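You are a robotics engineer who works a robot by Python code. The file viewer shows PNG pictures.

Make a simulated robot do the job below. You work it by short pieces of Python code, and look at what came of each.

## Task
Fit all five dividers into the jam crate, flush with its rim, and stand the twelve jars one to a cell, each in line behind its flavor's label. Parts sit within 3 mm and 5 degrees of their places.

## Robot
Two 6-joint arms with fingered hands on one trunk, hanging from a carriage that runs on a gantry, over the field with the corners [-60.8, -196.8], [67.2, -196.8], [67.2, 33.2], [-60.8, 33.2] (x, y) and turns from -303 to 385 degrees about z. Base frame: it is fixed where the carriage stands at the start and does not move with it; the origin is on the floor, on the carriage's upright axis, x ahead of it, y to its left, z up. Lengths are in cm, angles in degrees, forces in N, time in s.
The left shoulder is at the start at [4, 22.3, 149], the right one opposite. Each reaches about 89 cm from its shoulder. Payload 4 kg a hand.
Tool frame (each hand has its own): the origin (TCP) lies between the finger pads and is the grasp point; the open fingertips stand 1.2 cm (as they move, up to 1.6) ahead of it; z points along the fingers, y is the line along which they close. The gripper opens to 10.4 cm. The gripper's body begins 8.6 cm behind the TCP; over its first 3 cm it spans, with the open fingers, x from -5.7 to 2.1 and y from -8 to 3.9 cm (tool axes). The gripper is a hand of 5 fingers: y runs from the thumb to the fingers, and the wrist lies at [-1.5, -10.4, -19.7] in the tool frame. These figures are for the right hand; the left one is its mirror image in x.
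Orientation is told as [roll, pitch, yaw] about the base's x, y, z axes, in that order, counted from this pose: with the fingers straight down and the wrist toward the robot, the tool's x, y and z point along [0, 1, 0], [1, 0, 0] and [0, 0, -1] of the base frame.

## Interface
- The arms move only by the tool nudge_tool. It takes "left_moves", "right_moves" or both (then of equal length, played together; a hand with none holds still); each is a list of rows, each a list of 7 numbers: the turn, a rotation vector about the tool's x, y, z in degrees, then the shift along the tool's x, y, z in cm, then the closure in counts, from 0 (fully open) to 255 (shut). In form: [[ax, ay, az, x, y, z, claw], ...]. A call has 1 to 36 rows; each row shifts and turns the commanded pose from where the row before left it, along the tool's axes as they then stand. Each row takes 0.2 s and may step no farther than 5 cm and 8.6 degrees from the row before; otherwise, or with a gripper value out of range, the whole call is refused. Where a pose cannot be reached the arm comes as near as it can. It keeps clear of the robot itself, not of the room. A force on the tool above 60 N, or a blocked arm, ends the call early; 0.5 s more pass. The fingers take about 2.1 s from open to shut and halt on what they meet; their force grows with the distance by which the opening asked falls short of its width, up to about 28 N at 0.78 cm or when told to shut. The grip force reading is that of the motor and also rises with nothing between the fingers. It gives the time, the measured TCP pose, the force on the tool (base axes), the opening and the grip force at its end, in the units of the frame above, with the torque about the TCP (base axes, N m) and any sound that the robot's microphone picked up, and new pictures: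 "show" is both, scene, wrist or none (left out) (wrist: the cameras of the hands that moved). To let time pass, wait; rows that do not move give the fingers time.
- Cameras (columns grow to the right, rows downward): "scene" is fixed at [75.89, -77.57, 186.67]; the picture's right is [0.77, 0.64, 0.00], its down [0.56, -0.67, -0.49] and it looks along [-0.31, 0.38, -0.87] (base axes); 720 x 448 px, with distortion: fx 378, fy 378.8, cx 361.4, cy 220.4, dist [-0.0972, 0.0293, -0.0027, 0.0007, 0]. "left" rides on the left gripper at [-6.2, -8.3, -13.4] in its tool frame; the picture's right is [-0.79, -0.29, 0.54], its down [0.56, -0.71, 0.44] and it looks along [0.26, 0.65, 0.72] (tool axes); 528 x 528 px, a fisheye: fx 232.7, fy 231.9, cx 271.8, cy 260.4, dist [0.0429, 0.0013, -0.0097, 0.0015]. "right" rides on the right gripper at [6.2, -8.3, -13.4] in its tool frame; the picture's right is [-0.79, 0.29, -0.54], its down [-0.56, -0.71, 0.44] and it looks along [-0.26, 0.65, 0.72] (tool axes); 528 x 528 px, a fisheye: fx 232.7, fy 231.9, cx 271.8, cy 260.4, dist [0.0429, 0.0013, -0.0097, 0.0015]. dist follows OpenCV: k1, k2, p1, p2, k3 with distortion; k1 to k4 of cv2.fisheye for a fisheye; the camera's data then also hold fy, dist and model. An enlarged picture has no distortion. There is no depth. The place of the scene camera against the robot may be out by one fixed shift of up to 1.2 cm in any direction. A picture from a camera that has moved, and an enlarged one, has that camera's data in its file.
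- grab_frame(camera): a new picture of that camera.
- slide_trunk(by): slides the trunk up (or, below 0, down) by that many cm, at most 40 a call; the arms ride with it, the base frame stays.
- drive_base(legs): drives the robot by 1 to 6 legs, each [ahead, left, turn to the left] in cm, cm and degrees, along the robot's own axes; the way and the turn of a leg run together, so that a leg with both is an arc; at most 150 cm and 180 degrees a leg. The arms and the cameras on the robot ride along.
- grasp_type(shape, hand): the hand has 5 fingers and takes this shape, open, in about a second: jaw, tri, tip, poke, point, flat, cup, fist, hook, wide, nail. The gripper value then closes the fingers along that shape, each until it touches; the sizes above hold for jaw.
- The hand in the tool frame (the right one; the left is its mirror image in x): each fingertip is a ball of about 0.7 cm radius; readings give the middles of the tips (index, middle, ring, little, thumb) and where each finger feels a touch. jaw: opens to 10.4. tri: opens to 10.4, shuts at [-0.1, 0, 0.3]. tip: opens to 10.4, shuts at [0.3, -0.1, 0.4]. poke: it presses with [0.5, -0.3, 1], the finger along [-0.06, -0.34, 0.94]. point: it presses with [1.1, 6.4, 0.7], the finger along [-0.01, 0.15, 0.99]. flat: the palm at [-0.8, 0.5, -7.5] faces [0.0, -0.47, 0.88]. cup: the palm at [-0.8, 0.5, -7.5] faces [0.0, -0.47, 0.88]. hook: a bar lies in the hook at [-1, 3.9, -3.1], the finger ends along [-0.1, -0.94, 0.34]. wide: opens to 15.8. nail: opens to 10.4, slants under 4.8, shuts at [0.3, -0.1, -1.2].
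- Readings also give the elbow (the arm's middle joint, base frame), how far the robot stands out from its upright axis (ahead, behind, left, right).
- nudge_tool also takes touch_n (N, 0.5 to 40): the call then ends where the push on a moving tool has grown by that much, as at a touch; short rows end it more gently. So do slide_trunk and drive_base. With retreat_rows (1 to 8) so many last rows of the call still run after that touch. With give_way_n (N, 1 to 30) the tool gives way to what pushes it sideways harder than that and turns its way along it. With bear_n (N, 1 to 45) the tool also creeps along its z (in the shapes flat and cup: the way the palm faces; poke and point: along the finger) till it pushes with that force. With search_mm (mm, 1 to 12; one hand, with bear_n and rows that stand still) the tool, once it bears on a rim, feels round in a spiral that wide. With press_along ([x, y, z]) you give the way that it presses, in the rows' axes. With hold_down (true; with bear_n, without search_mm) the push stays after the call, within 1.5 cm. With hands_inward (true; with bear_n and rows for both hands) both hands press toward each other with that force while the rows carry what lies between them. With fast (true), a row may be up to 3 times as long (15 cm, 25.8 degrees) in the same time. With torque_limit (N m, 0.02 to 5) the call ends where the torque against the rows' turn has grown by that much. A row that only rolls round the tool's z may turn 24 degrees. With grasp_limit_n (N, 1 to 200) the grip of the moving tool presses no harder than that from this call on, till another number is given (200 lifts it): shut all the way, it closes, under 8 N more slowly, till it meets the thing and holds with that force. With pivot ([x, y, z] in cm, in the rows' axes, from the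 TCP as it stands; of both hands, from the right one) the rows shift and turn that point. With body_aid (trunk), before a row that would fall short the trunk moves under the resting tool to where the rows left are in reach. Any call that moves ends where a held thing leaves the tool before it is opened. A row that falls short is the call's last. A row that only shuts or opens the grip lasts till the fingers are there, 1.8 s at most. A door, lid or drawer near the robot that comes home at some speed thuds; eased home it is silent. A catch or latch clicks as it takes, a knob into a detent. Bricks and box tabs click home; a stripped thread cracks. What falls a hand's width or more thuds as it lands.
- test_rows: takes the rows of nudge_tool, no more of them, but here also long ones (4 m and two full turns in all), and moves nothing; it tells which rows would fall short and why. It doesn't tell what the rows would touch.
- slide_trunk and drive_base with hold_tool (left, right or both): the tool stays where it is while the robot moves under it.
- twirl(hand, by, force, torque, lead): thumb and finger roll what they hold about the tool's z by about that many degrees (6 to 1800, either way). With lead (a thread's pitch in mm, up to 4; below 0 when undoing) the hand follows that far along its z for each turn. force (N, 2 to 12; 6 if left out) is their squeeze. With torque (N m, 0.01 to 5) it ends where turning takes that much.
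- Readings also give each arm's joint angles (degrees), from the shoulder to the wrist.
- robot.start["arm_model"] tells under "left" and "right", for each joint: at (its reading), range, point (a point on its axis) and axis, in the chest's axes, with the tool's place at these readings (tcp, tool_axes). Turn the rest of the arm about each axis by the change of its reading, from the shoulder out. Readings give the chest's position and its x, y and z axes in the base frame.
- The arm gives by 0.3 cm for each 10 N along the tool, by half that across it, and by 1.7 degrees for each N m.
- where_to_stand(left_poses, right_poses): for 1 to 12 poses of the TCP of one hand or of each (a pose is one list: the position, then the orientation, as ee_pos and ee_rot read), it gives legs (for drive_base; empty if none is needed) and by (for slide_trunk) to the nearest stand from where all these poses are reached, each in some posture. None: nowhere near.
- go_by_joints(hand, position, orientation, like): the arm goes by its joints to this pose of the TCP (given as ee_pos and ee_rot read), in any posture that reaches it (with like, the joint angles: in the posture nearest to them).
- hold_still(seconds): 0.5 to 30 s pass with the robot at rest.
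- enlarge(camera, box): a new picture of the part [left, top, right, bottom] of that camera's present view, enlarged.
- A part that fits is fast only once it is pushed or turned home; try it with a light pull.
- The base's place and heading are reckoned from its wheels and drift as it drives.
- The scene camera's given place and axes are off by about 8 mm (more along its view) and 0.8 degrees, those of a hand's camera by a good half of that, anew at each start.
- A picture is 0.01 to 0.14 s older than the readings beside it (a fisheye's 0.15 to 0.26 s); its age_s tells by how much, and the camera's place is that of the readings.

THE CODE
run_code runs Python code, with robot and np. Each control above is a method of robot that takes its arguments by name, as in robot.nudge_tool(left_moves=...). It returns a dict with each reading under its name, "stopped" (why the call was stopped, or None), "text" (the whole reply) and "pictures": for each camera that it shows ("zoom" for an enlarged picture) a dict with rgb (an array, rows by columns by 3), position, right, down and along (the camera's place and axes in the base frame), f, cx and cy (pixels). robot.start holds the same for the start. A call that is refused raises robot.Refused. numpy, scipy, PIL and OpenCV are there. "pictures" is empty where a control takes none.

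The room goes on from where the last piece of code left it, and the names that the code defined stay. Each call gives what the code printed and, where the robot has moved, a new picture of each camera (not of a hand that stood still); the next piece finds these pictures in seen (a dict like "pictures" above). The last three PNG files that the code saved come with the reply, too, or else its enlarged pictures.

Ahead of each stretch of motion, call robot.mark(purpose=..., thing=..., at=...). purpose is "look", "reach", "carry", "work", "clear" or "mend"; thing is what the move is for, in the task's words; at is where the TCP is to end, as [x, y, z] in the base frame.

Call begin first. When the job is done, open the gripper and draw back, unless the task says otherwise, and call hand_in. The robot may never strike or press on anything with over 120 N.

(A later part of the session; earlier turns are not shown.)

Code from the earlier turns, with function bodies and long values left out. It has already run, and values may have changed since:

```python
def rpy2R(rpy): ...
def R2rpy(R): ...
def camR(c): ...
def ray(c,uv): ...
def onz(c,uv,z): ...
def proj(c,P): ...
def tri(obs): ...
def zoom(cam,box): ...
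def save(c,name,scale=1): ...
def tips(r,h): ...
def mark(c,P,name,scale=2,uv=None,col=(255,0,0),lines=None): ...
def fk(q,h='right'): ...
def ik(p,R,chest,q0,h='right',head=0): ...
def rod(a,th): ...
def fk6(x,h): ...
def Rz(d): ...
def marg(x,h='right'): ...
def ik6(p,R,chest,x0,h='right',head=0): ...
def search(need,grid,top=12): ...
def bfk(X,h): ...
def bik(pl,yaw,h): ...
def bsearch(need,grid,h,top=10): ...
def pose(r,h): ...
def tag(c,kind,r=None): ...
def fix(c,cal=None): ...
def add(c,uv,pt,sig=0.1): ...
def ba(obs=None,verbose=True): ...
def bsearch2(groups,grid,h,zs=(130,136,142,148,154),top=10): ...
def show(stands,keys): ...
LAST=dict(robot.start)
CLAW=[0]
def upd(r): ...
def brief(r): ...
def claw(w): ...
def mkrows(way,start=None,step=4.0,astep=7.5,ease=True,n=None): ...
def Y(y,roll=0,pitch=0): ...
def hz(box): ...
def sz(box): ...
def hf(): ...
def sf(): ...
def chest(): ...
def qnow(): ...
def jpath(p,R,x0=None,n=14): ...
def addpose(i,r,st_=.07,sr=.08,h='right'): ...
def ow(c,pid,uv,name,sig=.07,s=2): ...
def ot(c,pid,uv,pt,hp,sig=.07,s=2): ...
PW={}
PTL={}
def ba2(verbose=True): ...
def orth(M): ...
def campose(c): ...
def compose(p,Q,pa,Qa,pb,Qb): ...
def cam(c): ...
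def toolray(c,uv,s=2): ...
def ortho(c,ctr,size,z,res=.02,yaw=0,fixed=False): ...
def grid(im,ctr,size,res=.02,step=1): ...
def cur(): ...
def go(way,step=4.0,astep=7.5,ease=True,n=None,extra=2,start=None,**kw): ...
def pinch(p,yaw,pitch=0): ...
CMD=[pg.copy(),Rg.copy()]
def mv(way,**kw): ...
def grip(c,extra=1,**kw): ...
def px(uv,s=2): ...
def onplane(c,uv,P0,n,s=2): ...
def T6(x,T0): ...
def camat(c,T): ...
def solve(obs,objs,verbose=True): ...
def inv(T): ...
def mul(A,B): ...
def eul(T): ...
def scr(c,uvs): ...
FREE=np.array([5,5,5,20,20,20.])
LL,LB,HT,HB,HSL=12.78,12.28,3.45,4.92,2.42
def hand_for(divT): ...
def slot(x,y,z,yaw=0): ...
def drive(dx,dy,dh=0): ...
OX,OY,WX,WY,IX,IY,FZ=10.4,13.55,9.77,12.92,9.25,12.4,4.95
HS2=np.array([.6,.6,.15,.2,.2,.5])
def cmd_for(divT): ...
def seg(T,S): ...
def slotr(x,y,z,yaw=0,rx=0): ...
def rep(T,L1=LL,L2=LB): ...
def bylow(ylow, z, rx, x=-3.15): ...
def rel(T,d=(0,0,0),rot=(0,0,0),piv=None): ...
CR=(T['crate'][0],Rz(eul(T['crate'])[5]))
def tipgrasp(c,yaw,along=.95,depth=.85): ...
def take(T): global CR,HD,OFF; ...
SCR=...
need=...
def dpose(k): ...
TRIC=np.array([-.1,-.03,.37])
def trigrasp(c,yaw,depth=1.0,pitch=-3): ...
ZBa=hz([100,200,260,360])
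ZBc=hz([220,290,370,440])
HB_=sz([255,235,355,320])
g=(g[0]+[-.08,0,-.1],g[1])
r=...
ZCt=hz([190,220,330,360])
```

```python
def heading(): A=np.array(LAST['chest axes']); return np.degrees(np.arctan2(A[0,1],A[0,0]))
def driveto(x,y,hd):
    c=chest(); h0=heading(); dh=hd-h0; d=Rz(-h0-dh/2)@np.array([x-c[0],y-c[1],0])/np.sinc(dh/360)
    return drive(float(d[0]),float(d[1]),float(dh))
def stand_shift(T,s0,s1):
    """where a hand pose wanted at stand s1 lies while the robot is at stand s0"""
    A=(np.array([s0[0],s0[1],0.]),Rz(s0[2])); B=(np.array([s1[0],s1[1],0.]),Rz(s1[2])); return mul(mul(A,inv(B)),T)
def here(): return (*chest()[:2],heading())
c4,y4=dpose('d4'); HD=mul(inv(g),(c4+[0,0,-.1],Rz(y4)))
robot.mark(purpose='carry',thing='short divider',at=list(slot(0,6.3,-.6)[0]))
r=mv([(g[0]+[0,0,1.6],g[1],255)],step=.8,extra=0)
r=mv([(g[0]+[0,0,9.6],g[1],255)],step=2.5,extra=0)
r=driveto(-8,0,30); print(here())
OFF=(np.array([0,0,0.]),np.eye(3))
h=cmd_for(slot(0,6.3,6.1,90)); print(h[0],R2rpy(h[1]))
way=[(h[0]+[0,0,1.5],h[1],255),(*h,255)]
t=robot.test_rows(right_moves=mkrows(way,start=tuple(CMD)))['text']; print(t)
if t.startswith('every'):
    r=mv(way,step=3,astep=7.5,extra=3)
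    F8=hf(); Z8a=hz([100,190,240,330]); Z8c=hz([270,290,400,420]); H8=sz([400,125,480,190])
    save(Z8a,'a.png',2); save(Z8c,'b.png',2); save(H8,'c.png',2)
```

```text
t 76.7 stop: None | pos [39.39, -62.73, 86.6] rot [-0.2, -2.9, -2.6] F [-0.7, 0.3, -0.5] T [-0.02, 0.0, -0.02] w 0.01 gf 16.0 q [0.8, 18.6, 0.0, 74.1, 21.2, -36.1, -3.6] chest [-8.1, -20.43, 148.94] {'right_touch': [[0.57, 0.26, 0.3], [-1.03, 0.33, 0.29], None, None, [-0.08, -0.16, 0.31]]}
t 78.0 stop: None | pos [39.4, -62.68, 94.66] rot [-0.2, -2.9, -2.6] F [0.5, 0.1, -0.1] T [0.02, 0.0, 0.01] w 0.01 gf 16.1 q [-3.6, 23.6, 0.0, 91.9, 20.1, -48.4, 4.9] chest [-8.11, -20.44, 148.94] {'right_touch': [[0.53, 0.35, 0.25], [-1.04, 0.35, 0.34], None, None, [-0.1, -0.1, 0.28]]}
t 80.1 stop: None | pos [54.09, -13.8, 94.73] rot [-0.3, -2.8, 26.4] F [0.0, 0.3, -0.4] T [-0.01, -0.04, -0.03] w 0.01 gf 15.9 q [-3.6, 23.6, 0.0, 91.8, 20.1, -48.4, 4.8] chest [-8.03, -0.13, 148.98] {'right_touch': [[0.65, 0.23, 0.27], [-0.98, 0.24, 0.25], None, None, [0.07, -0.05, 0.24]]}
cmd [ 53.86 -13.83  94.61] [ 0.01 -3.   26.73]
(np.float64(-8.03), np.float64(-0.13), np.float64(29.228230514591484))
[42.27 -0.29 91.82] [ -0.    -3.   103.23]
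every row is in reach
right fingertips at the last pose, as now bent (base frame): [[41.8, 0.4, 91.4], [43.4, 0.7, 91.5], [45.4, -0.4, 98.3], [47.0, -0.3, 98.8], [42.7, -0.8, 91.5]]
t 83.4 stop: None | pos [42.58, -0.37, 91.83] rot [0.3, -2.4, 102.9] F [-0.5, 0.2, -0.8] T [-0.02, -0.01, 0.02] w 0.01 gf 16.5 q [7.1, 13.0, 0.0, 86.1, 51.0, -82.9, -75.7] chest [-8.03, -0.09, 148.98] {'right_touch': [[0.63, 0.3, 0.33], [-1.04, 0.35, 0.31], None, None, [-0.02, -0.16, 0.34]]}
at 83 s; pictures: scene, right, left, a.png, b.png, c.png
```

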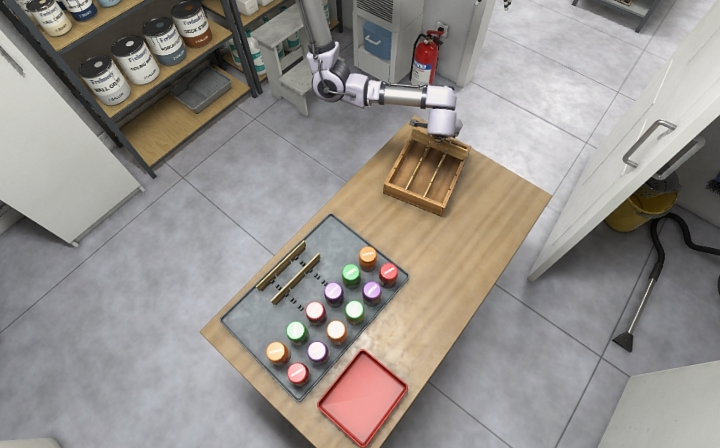

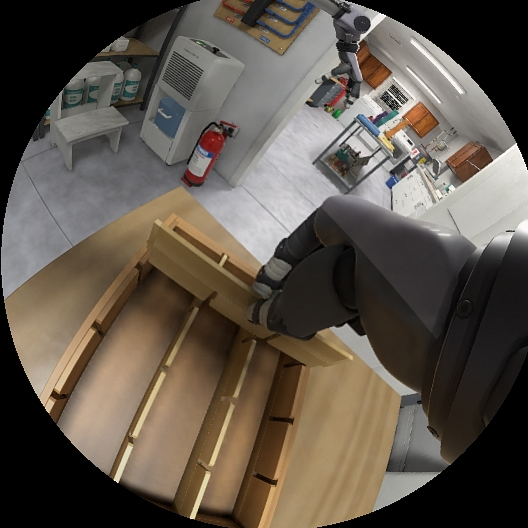

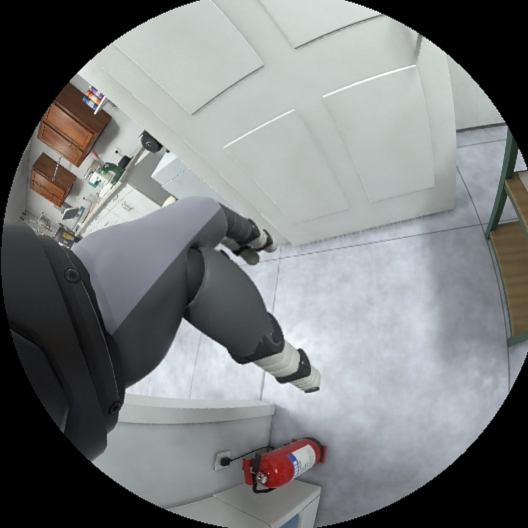

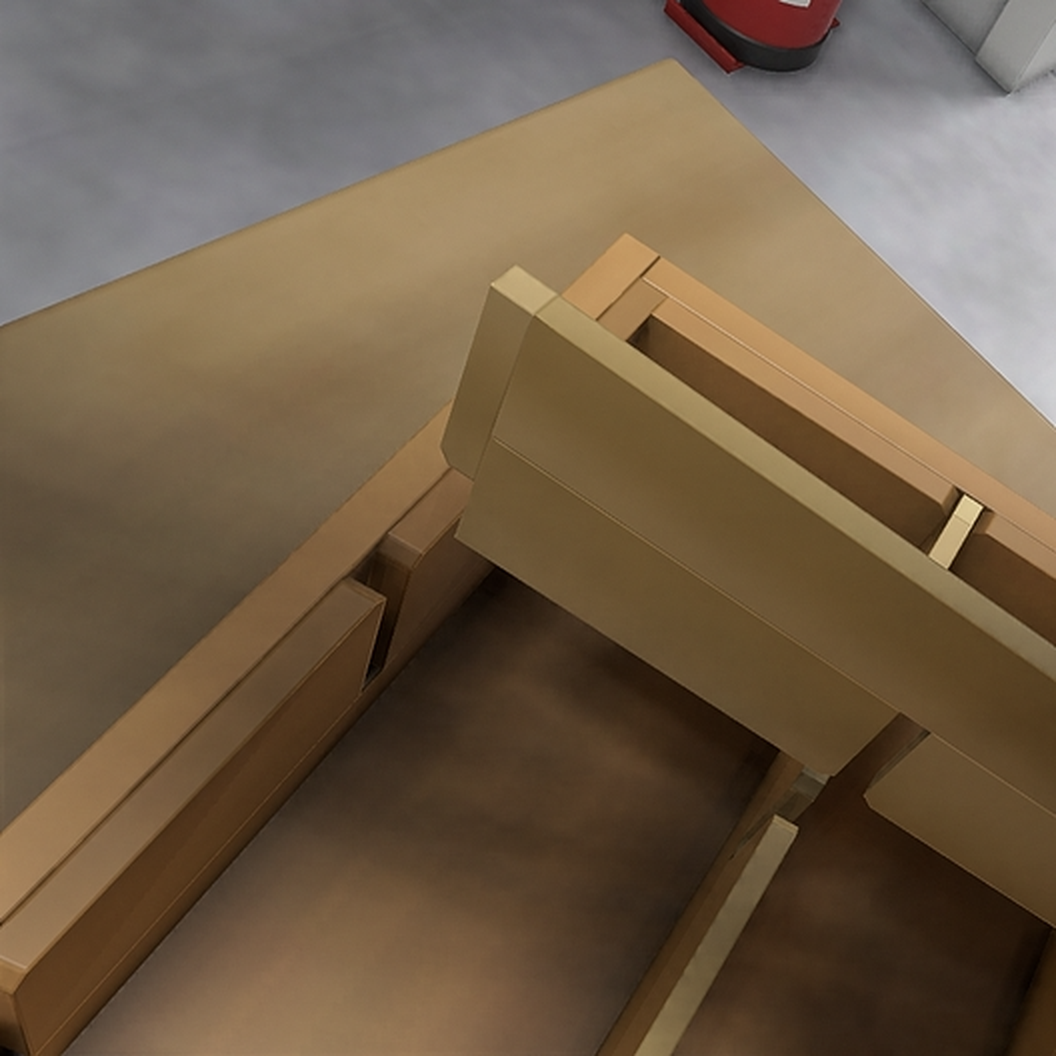

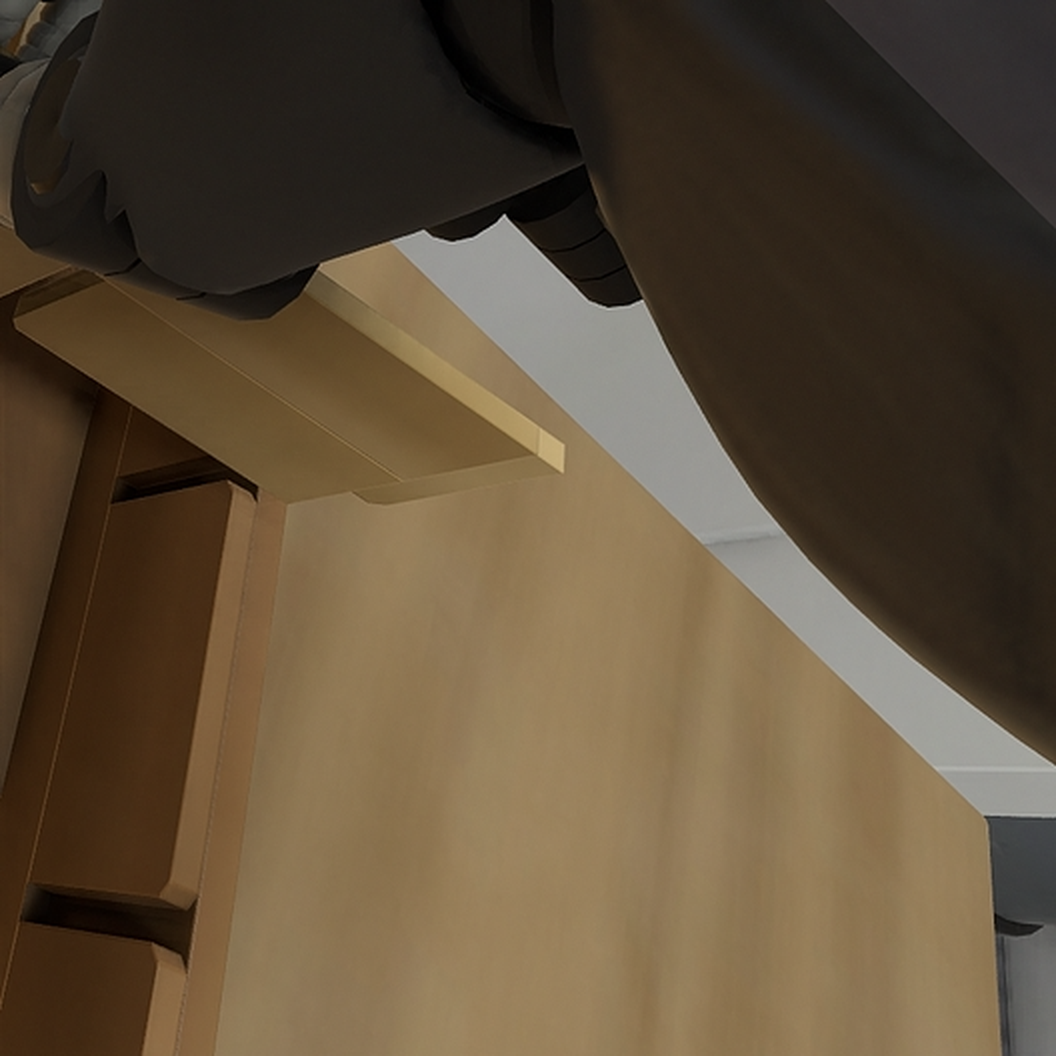

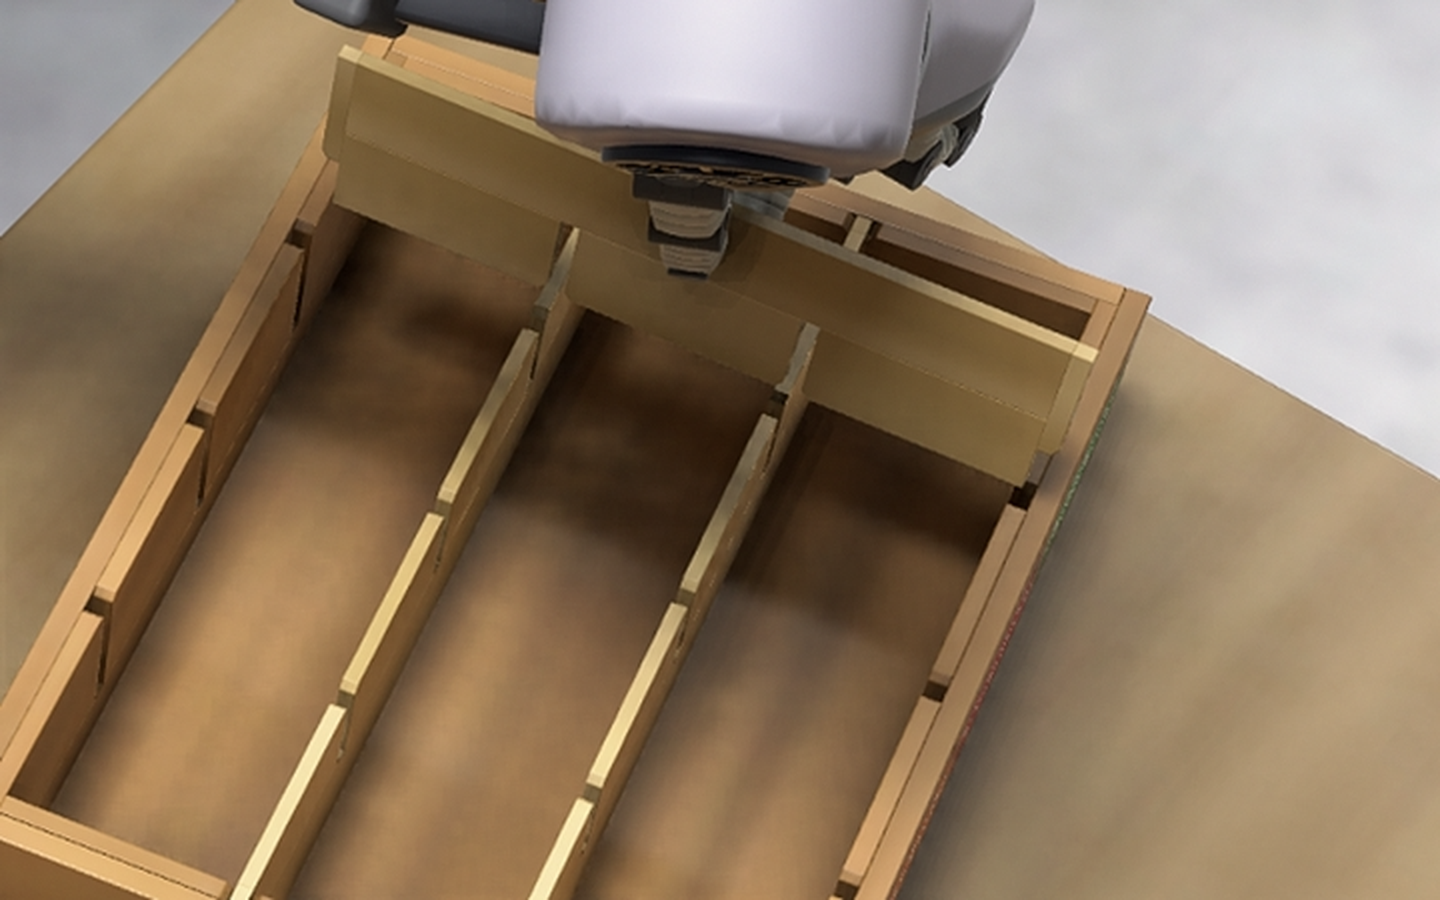

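```python
LS,LSB=9.63,9.13
SCR+=[(H8,uv,'crate',p,.02) for uv,p in [((1151,297),(OX,OY,0)),((1093,315),(IX,IY,0)),((10,796),(-IX,-IY,0))]]
obs=[(Z8a,uv,'crate',p,.06) for uv,p in [((626,233),(-OX,OY,0)),((651,314),(-IX,IY,0)),((386,533),(-WX,6.74,0)),((417,555),(-IX,6.74,0)),((342,581),(-WX,5.86,0)),((372,603),(-IX,5.86,0))]]+SCR
obs+=[(Z8c,uv,'crate',p,.07) for uv,p in [((35,885),(IX,.27,-HT)),((21,922),(IX,-.27,-HT)),((117,478),(IX,6.57,-HT)),((112,504),(IX,6.03,-HT))]]
obs+=[(Z8a,uv,'div',p,.05) for uv,p in [((490,284),(-.2,LS,0)),((515,264),(.2,LS,0)),((533,315),(-.2,LSB,0)),((495,439),(-.2,LSB,-HSL)),((473,481),(-.2,LSB,-HT)),((455,536),(-.2,LSB,-HB)),((915,722),(-.2,3.15,-HSL))]]
obs+=[(Z8c,uv,'div',p,.06) for uv,p in [((564,473),(-.2,-LS,0)),((565,443),(.2,-LS,0)),((404,481),(-.2,-LSB,-HSL)),((285,503),(-.2,-LSB,-HB))]]
obs+=[(H8,uv,'div',p,.02) for uv,p in [((338,54),(-.2,LS,0)),((1092,362),(-.2,-LS,0)),((332,200),(-.2,LSB,-HB)),((1022,487),(-.2,-LSB,-HB))]]
T=solve(obs,{'hand':(campose(F8),HS2),'div':(slot(0,6.3,6,90),FREE),'crate':(CR,np.array([.5,.5,.3,.05,.05,1]))})
dc=rep(T,LS,LSB)
```

```text
res cm [0.01 0.02 0.03 0.04 0.04 0.05 0.03 0.03 0.04 0.02 0.02 0.04 0.08 0.11 0.03 0.05 0.05 0.05 0.04 0.03 0.03 0.02 0.09 0.07 0.03 0.07 0.04 0.01 0.02
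 0.01 0.06 0.02 0.02 0.01 0.02 0.03 0.01 0.05 0.06 0.05 0.06 0.06]
hand [42.7  -0.16 91.81] [  0.12  -2.6  102.83]
div [42.68 -0.08 92.56] [  0.67   0.98 100.37]
crate [43.77 -6.3  86.29] [ 0.01  0.03 13.25]
div in crate [ 0.36  6.3   6.27  0.64  0.99 87.13] tabs [-9.29  6.72  2.93] [9.94 5.76 2.72] low [-8.81  6.67  1.46] [9.42 5.76 1.25]
at 83 s; pictures: none, as the robot has not moved
```

```python
take(T)
w=[cmd_for(slot(0,6.3,5.2,90))]
r=mv([(*a,255) for a in w],step=.5,astep=2,extra=3)
F9=hf(); Z9a=hz([110,205,230,325]); Z9c=hz([265,305,365,405]); H9=sz([410,128,476,172])
save(Z9a,'a.png',2); save(Z9c,'b.png',2); save(H9,'c.png',2)
```

```text
t 85.6 stop: None | pos [42.25, -0.35, 90.68] rot [-0.5, -3.7, 105.8] F [0.0, 0.5, -0.8] T [0.02, -0.07, -0.01] w 0.01 gf 15.8 q [7.4, 13.2, 0.0, 83.4, 53.0, -82.5, -80.5] chest [-8.03, -0.09, 148.98] {'right_touch': [[0.56, 0.32, 0.28], [-0.97, 0.26, 0.35], None, None, [0.01, -0.01, 0.3]]}
at 86 s; pictures: scene, right, a.png, b.png, c.png
```

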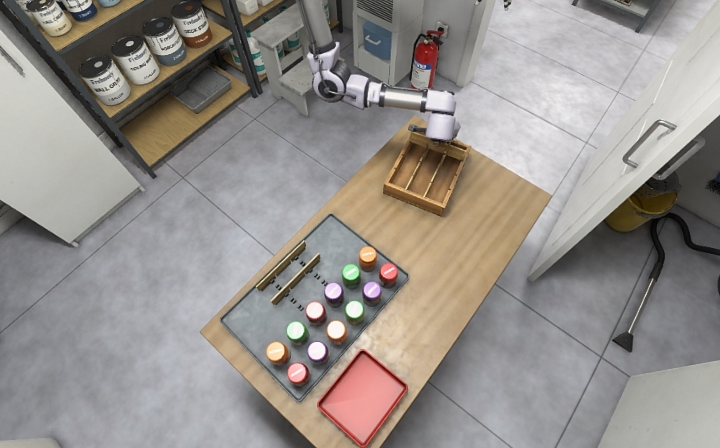

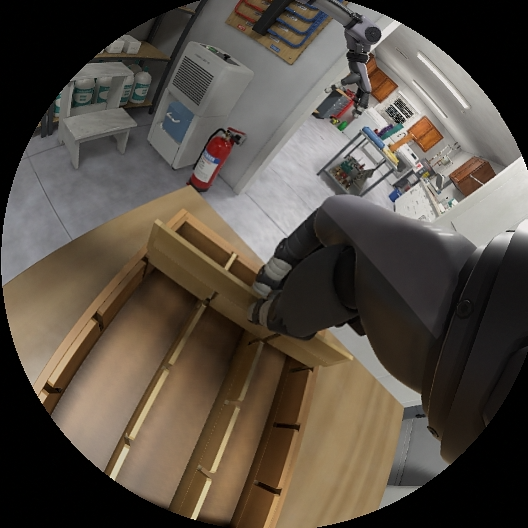

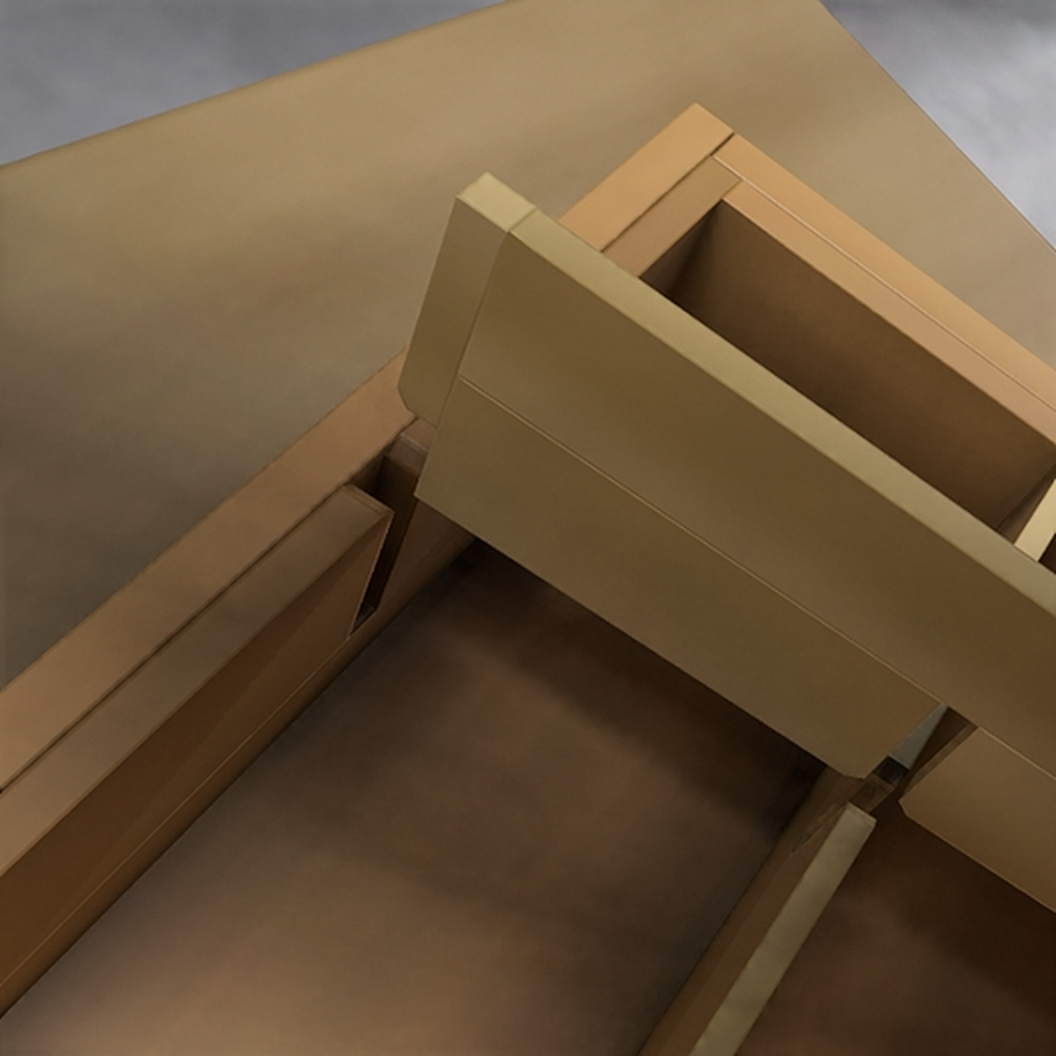

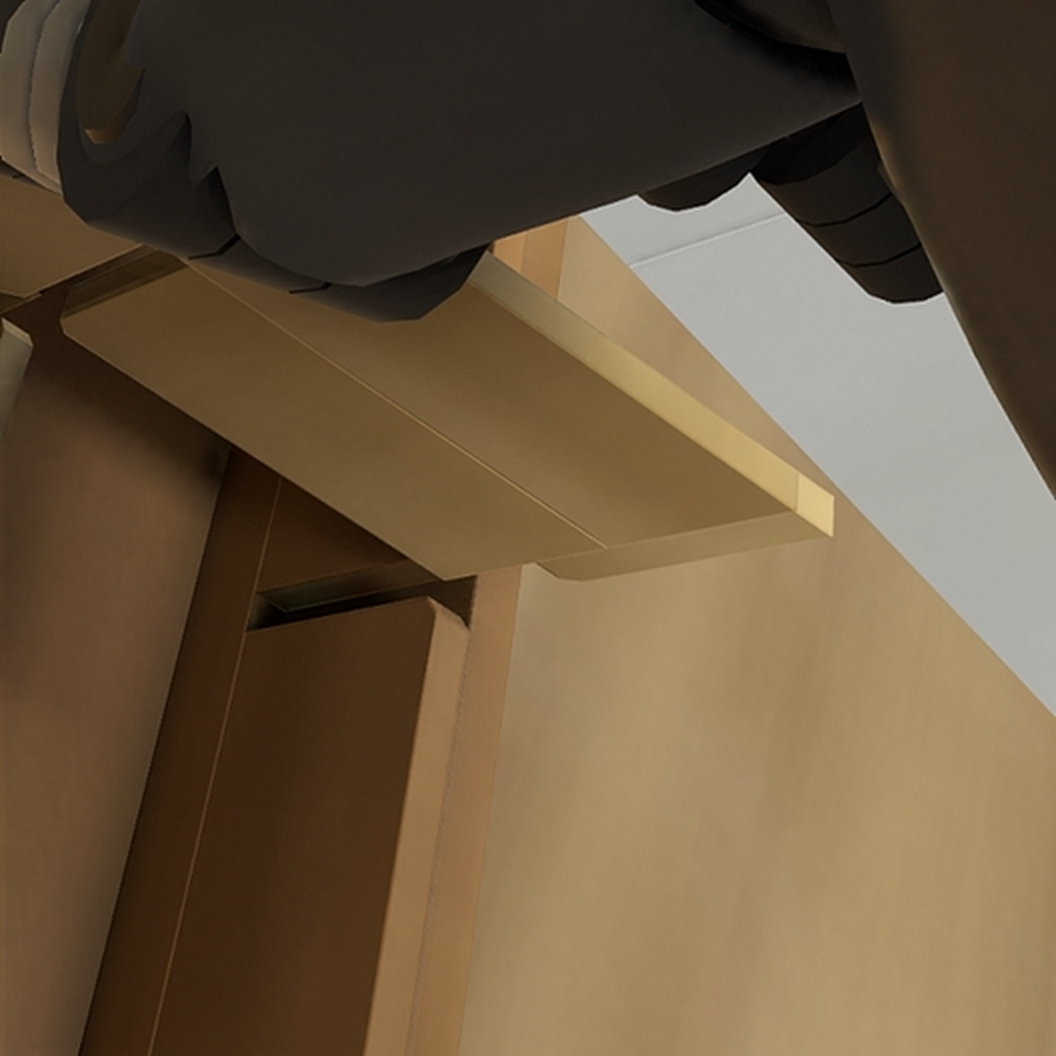

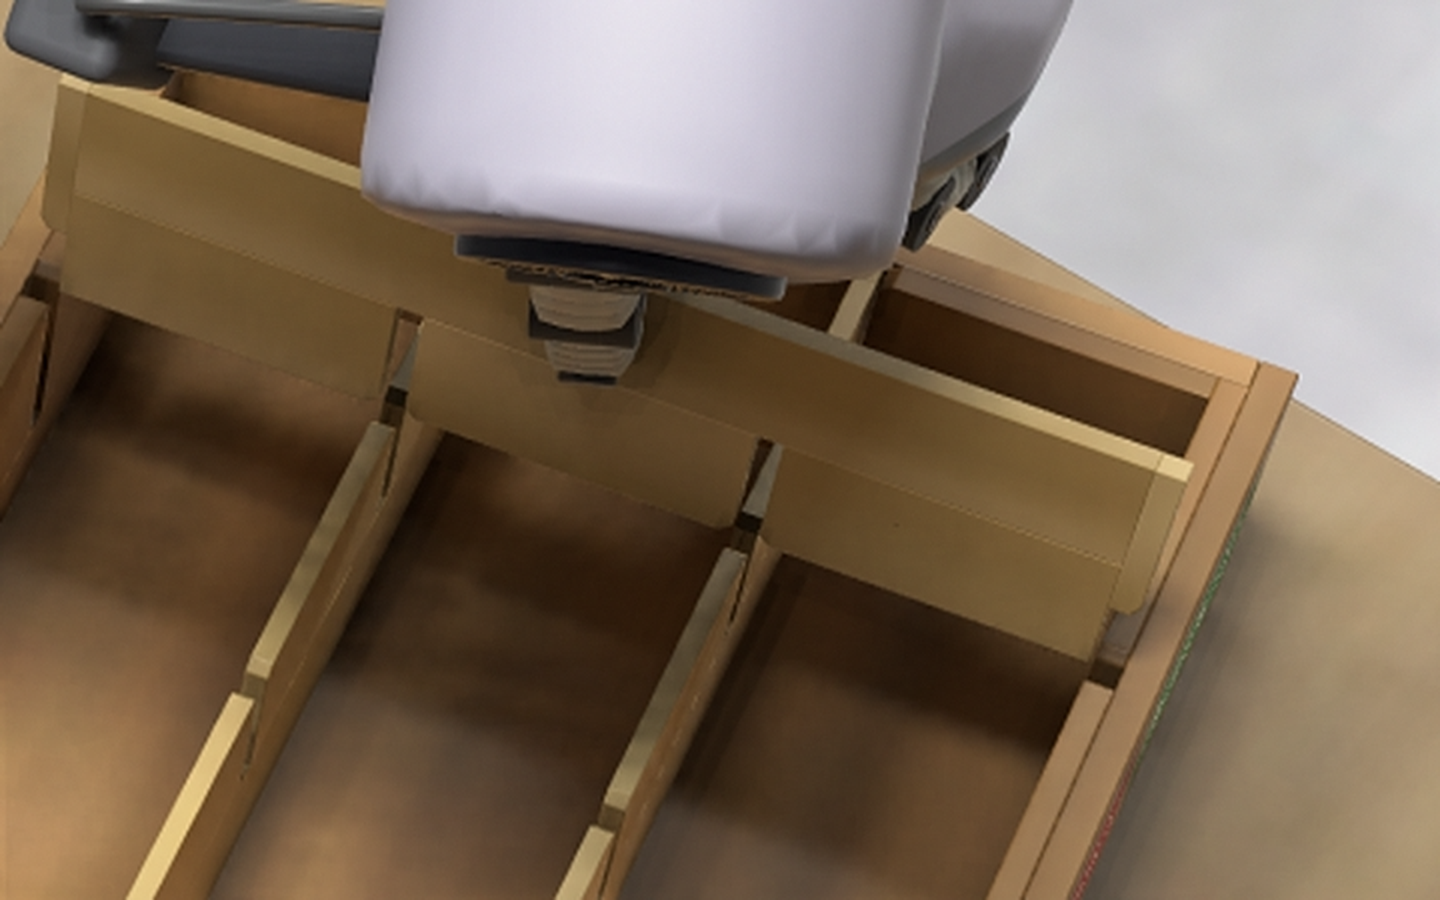

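```python
obs=[(Z9a,uv,'crate',p,.05) for uv,p in [((696,103),(-OX,OY,0)),((724,199),(-IX,IY,0)),((403,432),(-WX,6.74,0)),((339,488),(-WX,5.86,0)),((378,517),(-IX,5.86,0)),((392,513),(-IX,6.03,-.17))]]+SCR
obs+=[(Z9c,uv,'crate',p,.06) for uv,p in [((256,593),(IX,6.57,-HT)),((246,632),(IX,6.03,-HT)),((436,608),(IX,5.86,0)),((469,629),(WX,5.86,0))]]
obs+=[(H9,uv,'crate',p,.015) for uv,p in [((1299,375),(OX,OY,0)),((1207,400),(IX,IY,0))]]
obs+=[(Z9a,uv,'div',p,.05) for uv,p in [((457,196),(-.2,LS,0)),((487,172),(.2,LS,0)),((510,232),(-.2,LSB,0)),((461,377),(-.2,LSB,-HSL)),((438,428),(-.2,LSB,-HT)),((415,494),(-.2,LSB,-HB)),((960,715),(-.2,3.15,-HSL))]]
obs+=[(Z9c,uv,'div',p,.05) for uv,p in [((833,537),(-.2,-LS,0)),((834,496),(.2,-LS,0)),((607,547),(-.2,-LSB,-HSL)),((446,580),(-.2,-LSB,-HB))]]
obs+=[(H9,uv,'div',p,.015) for uv,p in [((59,84),(-.2,LS,0)),((1186,480),(-.2,-LS,0)),((60,291),(-.2,LSB,-HB)),((1088,663),(-.2,-LSB,-HB))]]
T=solve(obs,{'hand':(campose(F9),HS2),'div':(slot(0,6.3,5.2,90),FREE),'crate':(CR,np.array([.5,.5,.3,.05,.05,1]))})
dc=rep(T,LS,LSB); take(T); e=eul(dc)
if abs(e[0])<.2 and abs(e[1]-6.3)<.2 and abs(e[5]-90)<1:
    robot.mark(purpose='work',thing='short divider',at=list(slot(0,6.3,-.6)[0]))
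    w=[cmd_for(slot(0,6.32,5.05,90)),cmd_for(slot(0,6.32,-.12,90))]
    r=mv([(*w[0],255)],n=1,extra=0)
    r=mv([(*w[1],255)],step=.4,ease=False,touch_n=6,extra=2); print(r.get('right_mean force'))
    FA=hf(); ZAa=hz([110,205,230,325]); ZAc=hz([265,305,365,405]); HA=sz([410,128,476,172])
    save(ZAa,'a.png',2); save(ZAc,'b.png',2); save(HA,'c.png',2)
```

```text
res cm [0.01 0.04 0.07 0.02 0.06 0.02 0.04 0.03 0.03 0.02 0.02 0.04 0.08 0.12 0.03 0.06 0.05 0.05 0.04 0.03 0.03 0.01 0.08 0.08 0.06 0.03 0.03 0.03 0.06
 0.01 0.02 0.01 0.03 0.01 0.01 0.01 0.01 0.01 0.03 0.01 0.05 0.04 0.02 0.08]
hand [42.35 -0.23 90.72] [ -0.52  -3.86 105.79]
div [42.34 -0.17 91.45] [  0.03  -0.26 103.23]
crate [43.77 -6.28 86.26] [-0.    0.02 13.23]
div in crate [ 0.    6.28  5.19  0.01 -0.26 89.99] tabs [-9.63  6.29  1.75] [9.63 6.29 1.74] low [-9.13  6.3   0.28] [9.13 6.3  0.27]
t 86.2 stop: None | pos [42.14, -0.28, 90.63] rot [-0.8, -3.2, 105.7] F [-0.7, 0.2, -0.2] T [-0.04, 0.02, 0.03] w 0.01 gf 16.3 q [7.3, 12.9, 0.0, 83.5, 52.2, -82.4, -80.5] chest [-8.04, -0.08, 148.98] {'right_touch': [[0.62, 0.32, 0.43], [-0.97, 0.23, 0.38], None, None, [0.07, -0.15, 0.23]]}
t 89.0 stop: stopped in row 12 (right hand): the force on the tool changed by as much as was asked; the commanded pose now lies on the row's line, as far along as the tool got | pos [42.29, -0.43, 86.52] rot [-0.7, -3.3, 105.8] F [-0.5, -0.8, 0.7] T [-0.01, 0.0, 0.02] w 0.01 gf 16.1 q [9.6, 11.6, 0.0, 73.5, 51.9, -77.8, -87.0] chest [-8.04, -0.09, 148.97] {'right_touch': [[0.65, 0.31, 0.41], [-1.03, 0.21, 0.36], None, None, [-0.03, -0.21, 0.33]]}
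None
at 89 s; pictures: scene, right, a.png, b.png, c.png
```

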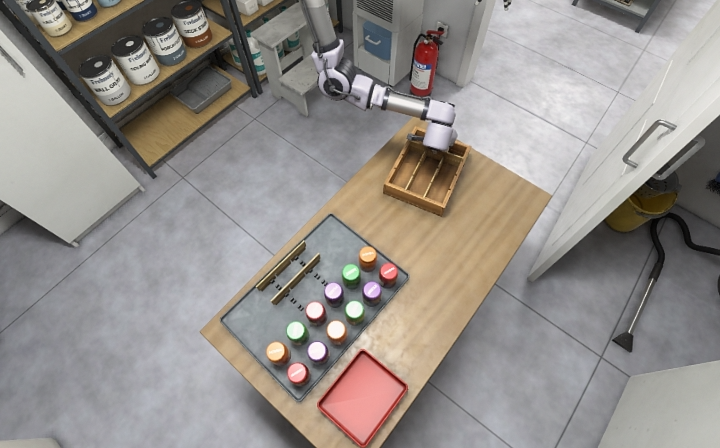

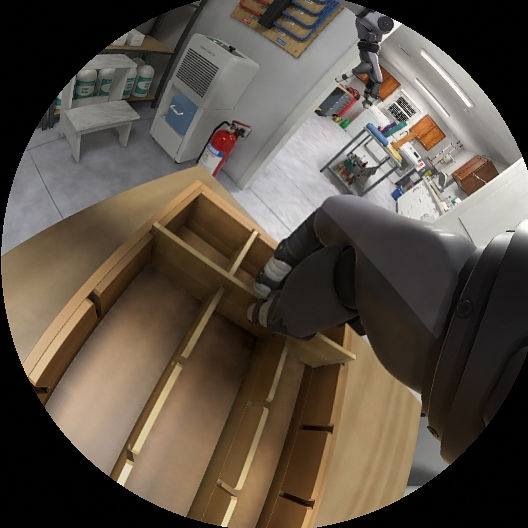

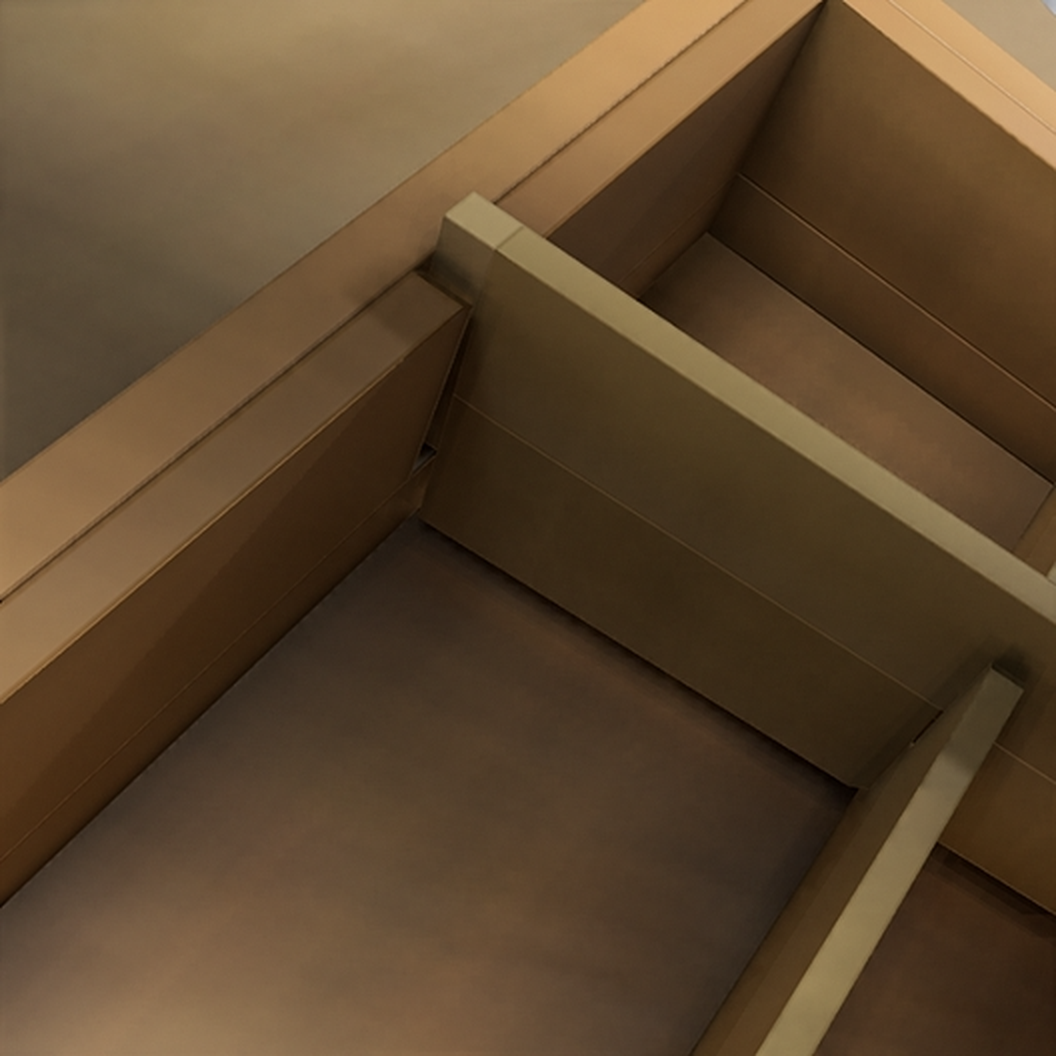

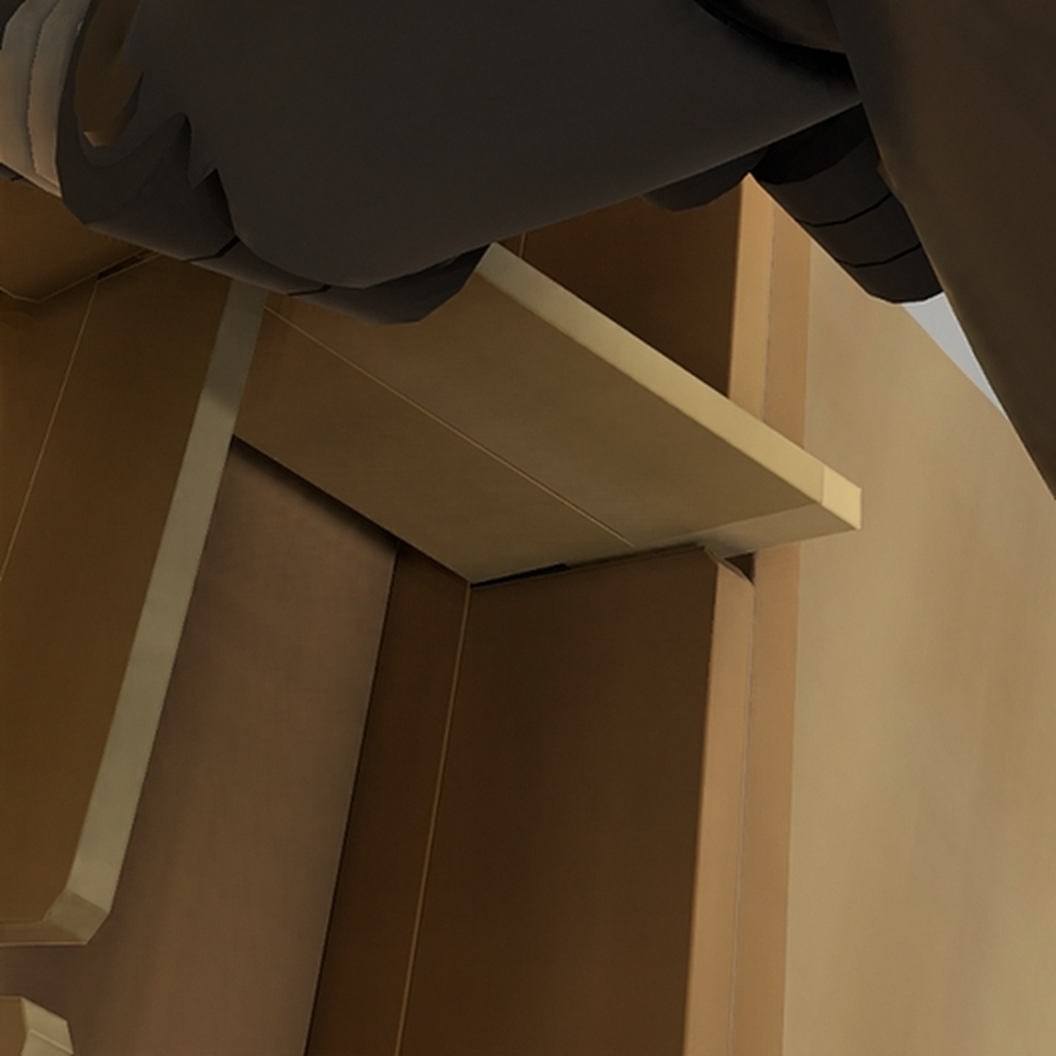

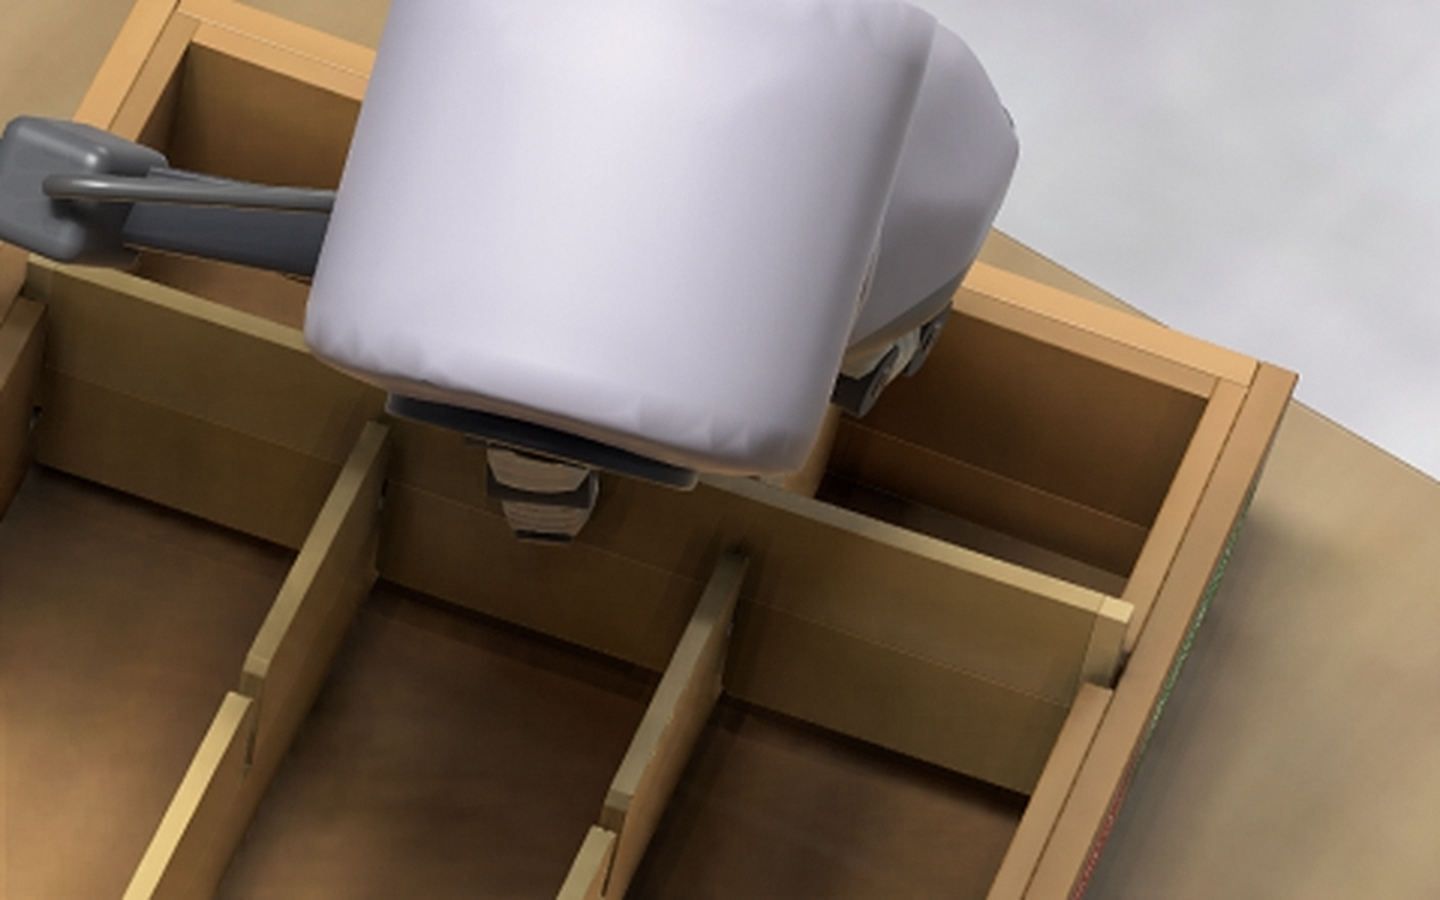

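```python
obs=[(ZAa,uv,'crate',p,.05) for uv,p in [((705,231),(-IX,IY,-FZ)),((412,273),(-WX,5.86,0)),((468,308),(-IX,6.03,-.17))]]+SCR
obs+=[(ZAc,uv,'crate',p,.06) for uv,p in [((470,587),(IX,6.03,-HT)),((716,560),(IX,5.86,0)),((752,584),(WX,5.86,0))]]
obs+=[(HA,uv,'crate',p,.015) for uv,p in [((1299,375),(OX,OY,0)),((1207,400),(IX,IY,0)),((190,42),(-IX,IY,0))]]
obs+=[(ZAa,uv,'div',p,.05) for uv,p in [((444,216),(-.2,LS,0)),((474,191),(.2,LS,0)),((497,250),(-.2,LSB,0)),((455,397),(-.2,LSB,-HSL)),((419,517),(-.2,LSB,-HB))]]
obs+=[(ZAc,uv,'div',p,.05) for uv,p in [((860,529),(-.2,-LS,0)),((861,488),(.2,-LS,0)),((632,545),(-.2,-LSB,-HSL)),((472,584),(-.2,-LSB,-HB))]]
obs+=[(HA,uv,'div',p,.015) for uv,p in [((27,264),(-.2,LS,0)),((1128,623),(-.2,-LS,0))]]
T=solve(obs,{'hand':(campose(FA),HS2),'div':(slot(0,6.3,1.2,90),FREE),'crate':(CR,np.array([.5,.5,.3,.05,.05,1]))})
dc=rep(T,LS,LSB); print(CMD[0],w[1][0],mul(OFF,T['hand'])[0])
```

```text
res cm [0.02 0.02 0.01 0.03 0.03 0.03 0.02 0.02 0.04 0.08 0.11 0.03 0.05 0.05 0.05 0.04 0.03 0.02 0.01 0.08 0.06 0.02 0.02 0.03 0.05 0.03 0.01 0.02 0.01
 0.02 0.02 0.02 0.02 0.04 0.03 0.07 0.05]
hand [42.3  -0.24 86.62] [ -0.77  -3.49 105.79]
div [42.24 -0.2  87.38] [ -2.17   0.26 103.3 ]
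crate [43.76 -6.28 86.26] [ 0.    0.02 13.25]
div in crate [-0.09  6.27  1.12 -2.2   0.27 90.05] tabs [-9.58  6.24 -2.7 ] [ 9.66  6.27 -1.96] low [-9.03  6.24 -4.15] [ 9.22  6.26 -3.45]
[42.27 -0.37 86.53] [41.92 -0.3  85.43] [41.88 -0.35 86.65]
at 89 s; pictures: none, as the robot has not moved
```

```python
take(T)
def sl(xlow,y,z,rx=0): return mul(slot(xlow+HB*np.sin(np.radians(rx)),y,z,90),(np.zeros(3),rod([1,0,0],np.radians(rx))))
print(eul(mul(inv(CR),sl(.095,6.27,1.12,-2.2))))
w=[cmd_for(sl(-.02,6.28,1.17,-2.0)),cmd_for(sl(-.03,6.29,.95,0)),cmd_for(sl(-.02,6.3,-.12,0))]
r=mv([(*a,255) for a in w],step=.3,astep=1,ease=False,touch_n=6,extra=2); print(r.get('right_mean force'))
FA=hf(); ZAa=hz([110,205,230,325]); ZAc=hz([265,305,365,405]); HA=sz([410,128,476,172])
save(ZAa,'a.png',2); save(ZAc,'b.png',2); save(HA,'c.png',2)
```

```text
[-0.09  6.27  1.12 -2.2   0.   90.  ]
t 90.3 stop: stopped in row 4 (right hand): the force on the tool changed by as much as was asked; the commanded pose now lies on the row's line, as far along as the tool got | pos [42.3, -0.41, 86.54] rot [1.4, -3.8, 105.8] F [-3.3, 0.8, 2.0] T [-0.03, 0.0, 0.02] w 0.01 gf 16.1 q [11.1, 11.9, 0.0, 71.2, 53.0, -79.2, -86.7] chest [-8.05, -0.09, 148.98] {'right_touch': [[0.6, 0.31, 0.4], [-0.98, 0.26, 0.45], None, None, [0.01, -0.08, 0.38]]}
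None
at 90 s; pictures: scene, a.png, b.png, c.png
```

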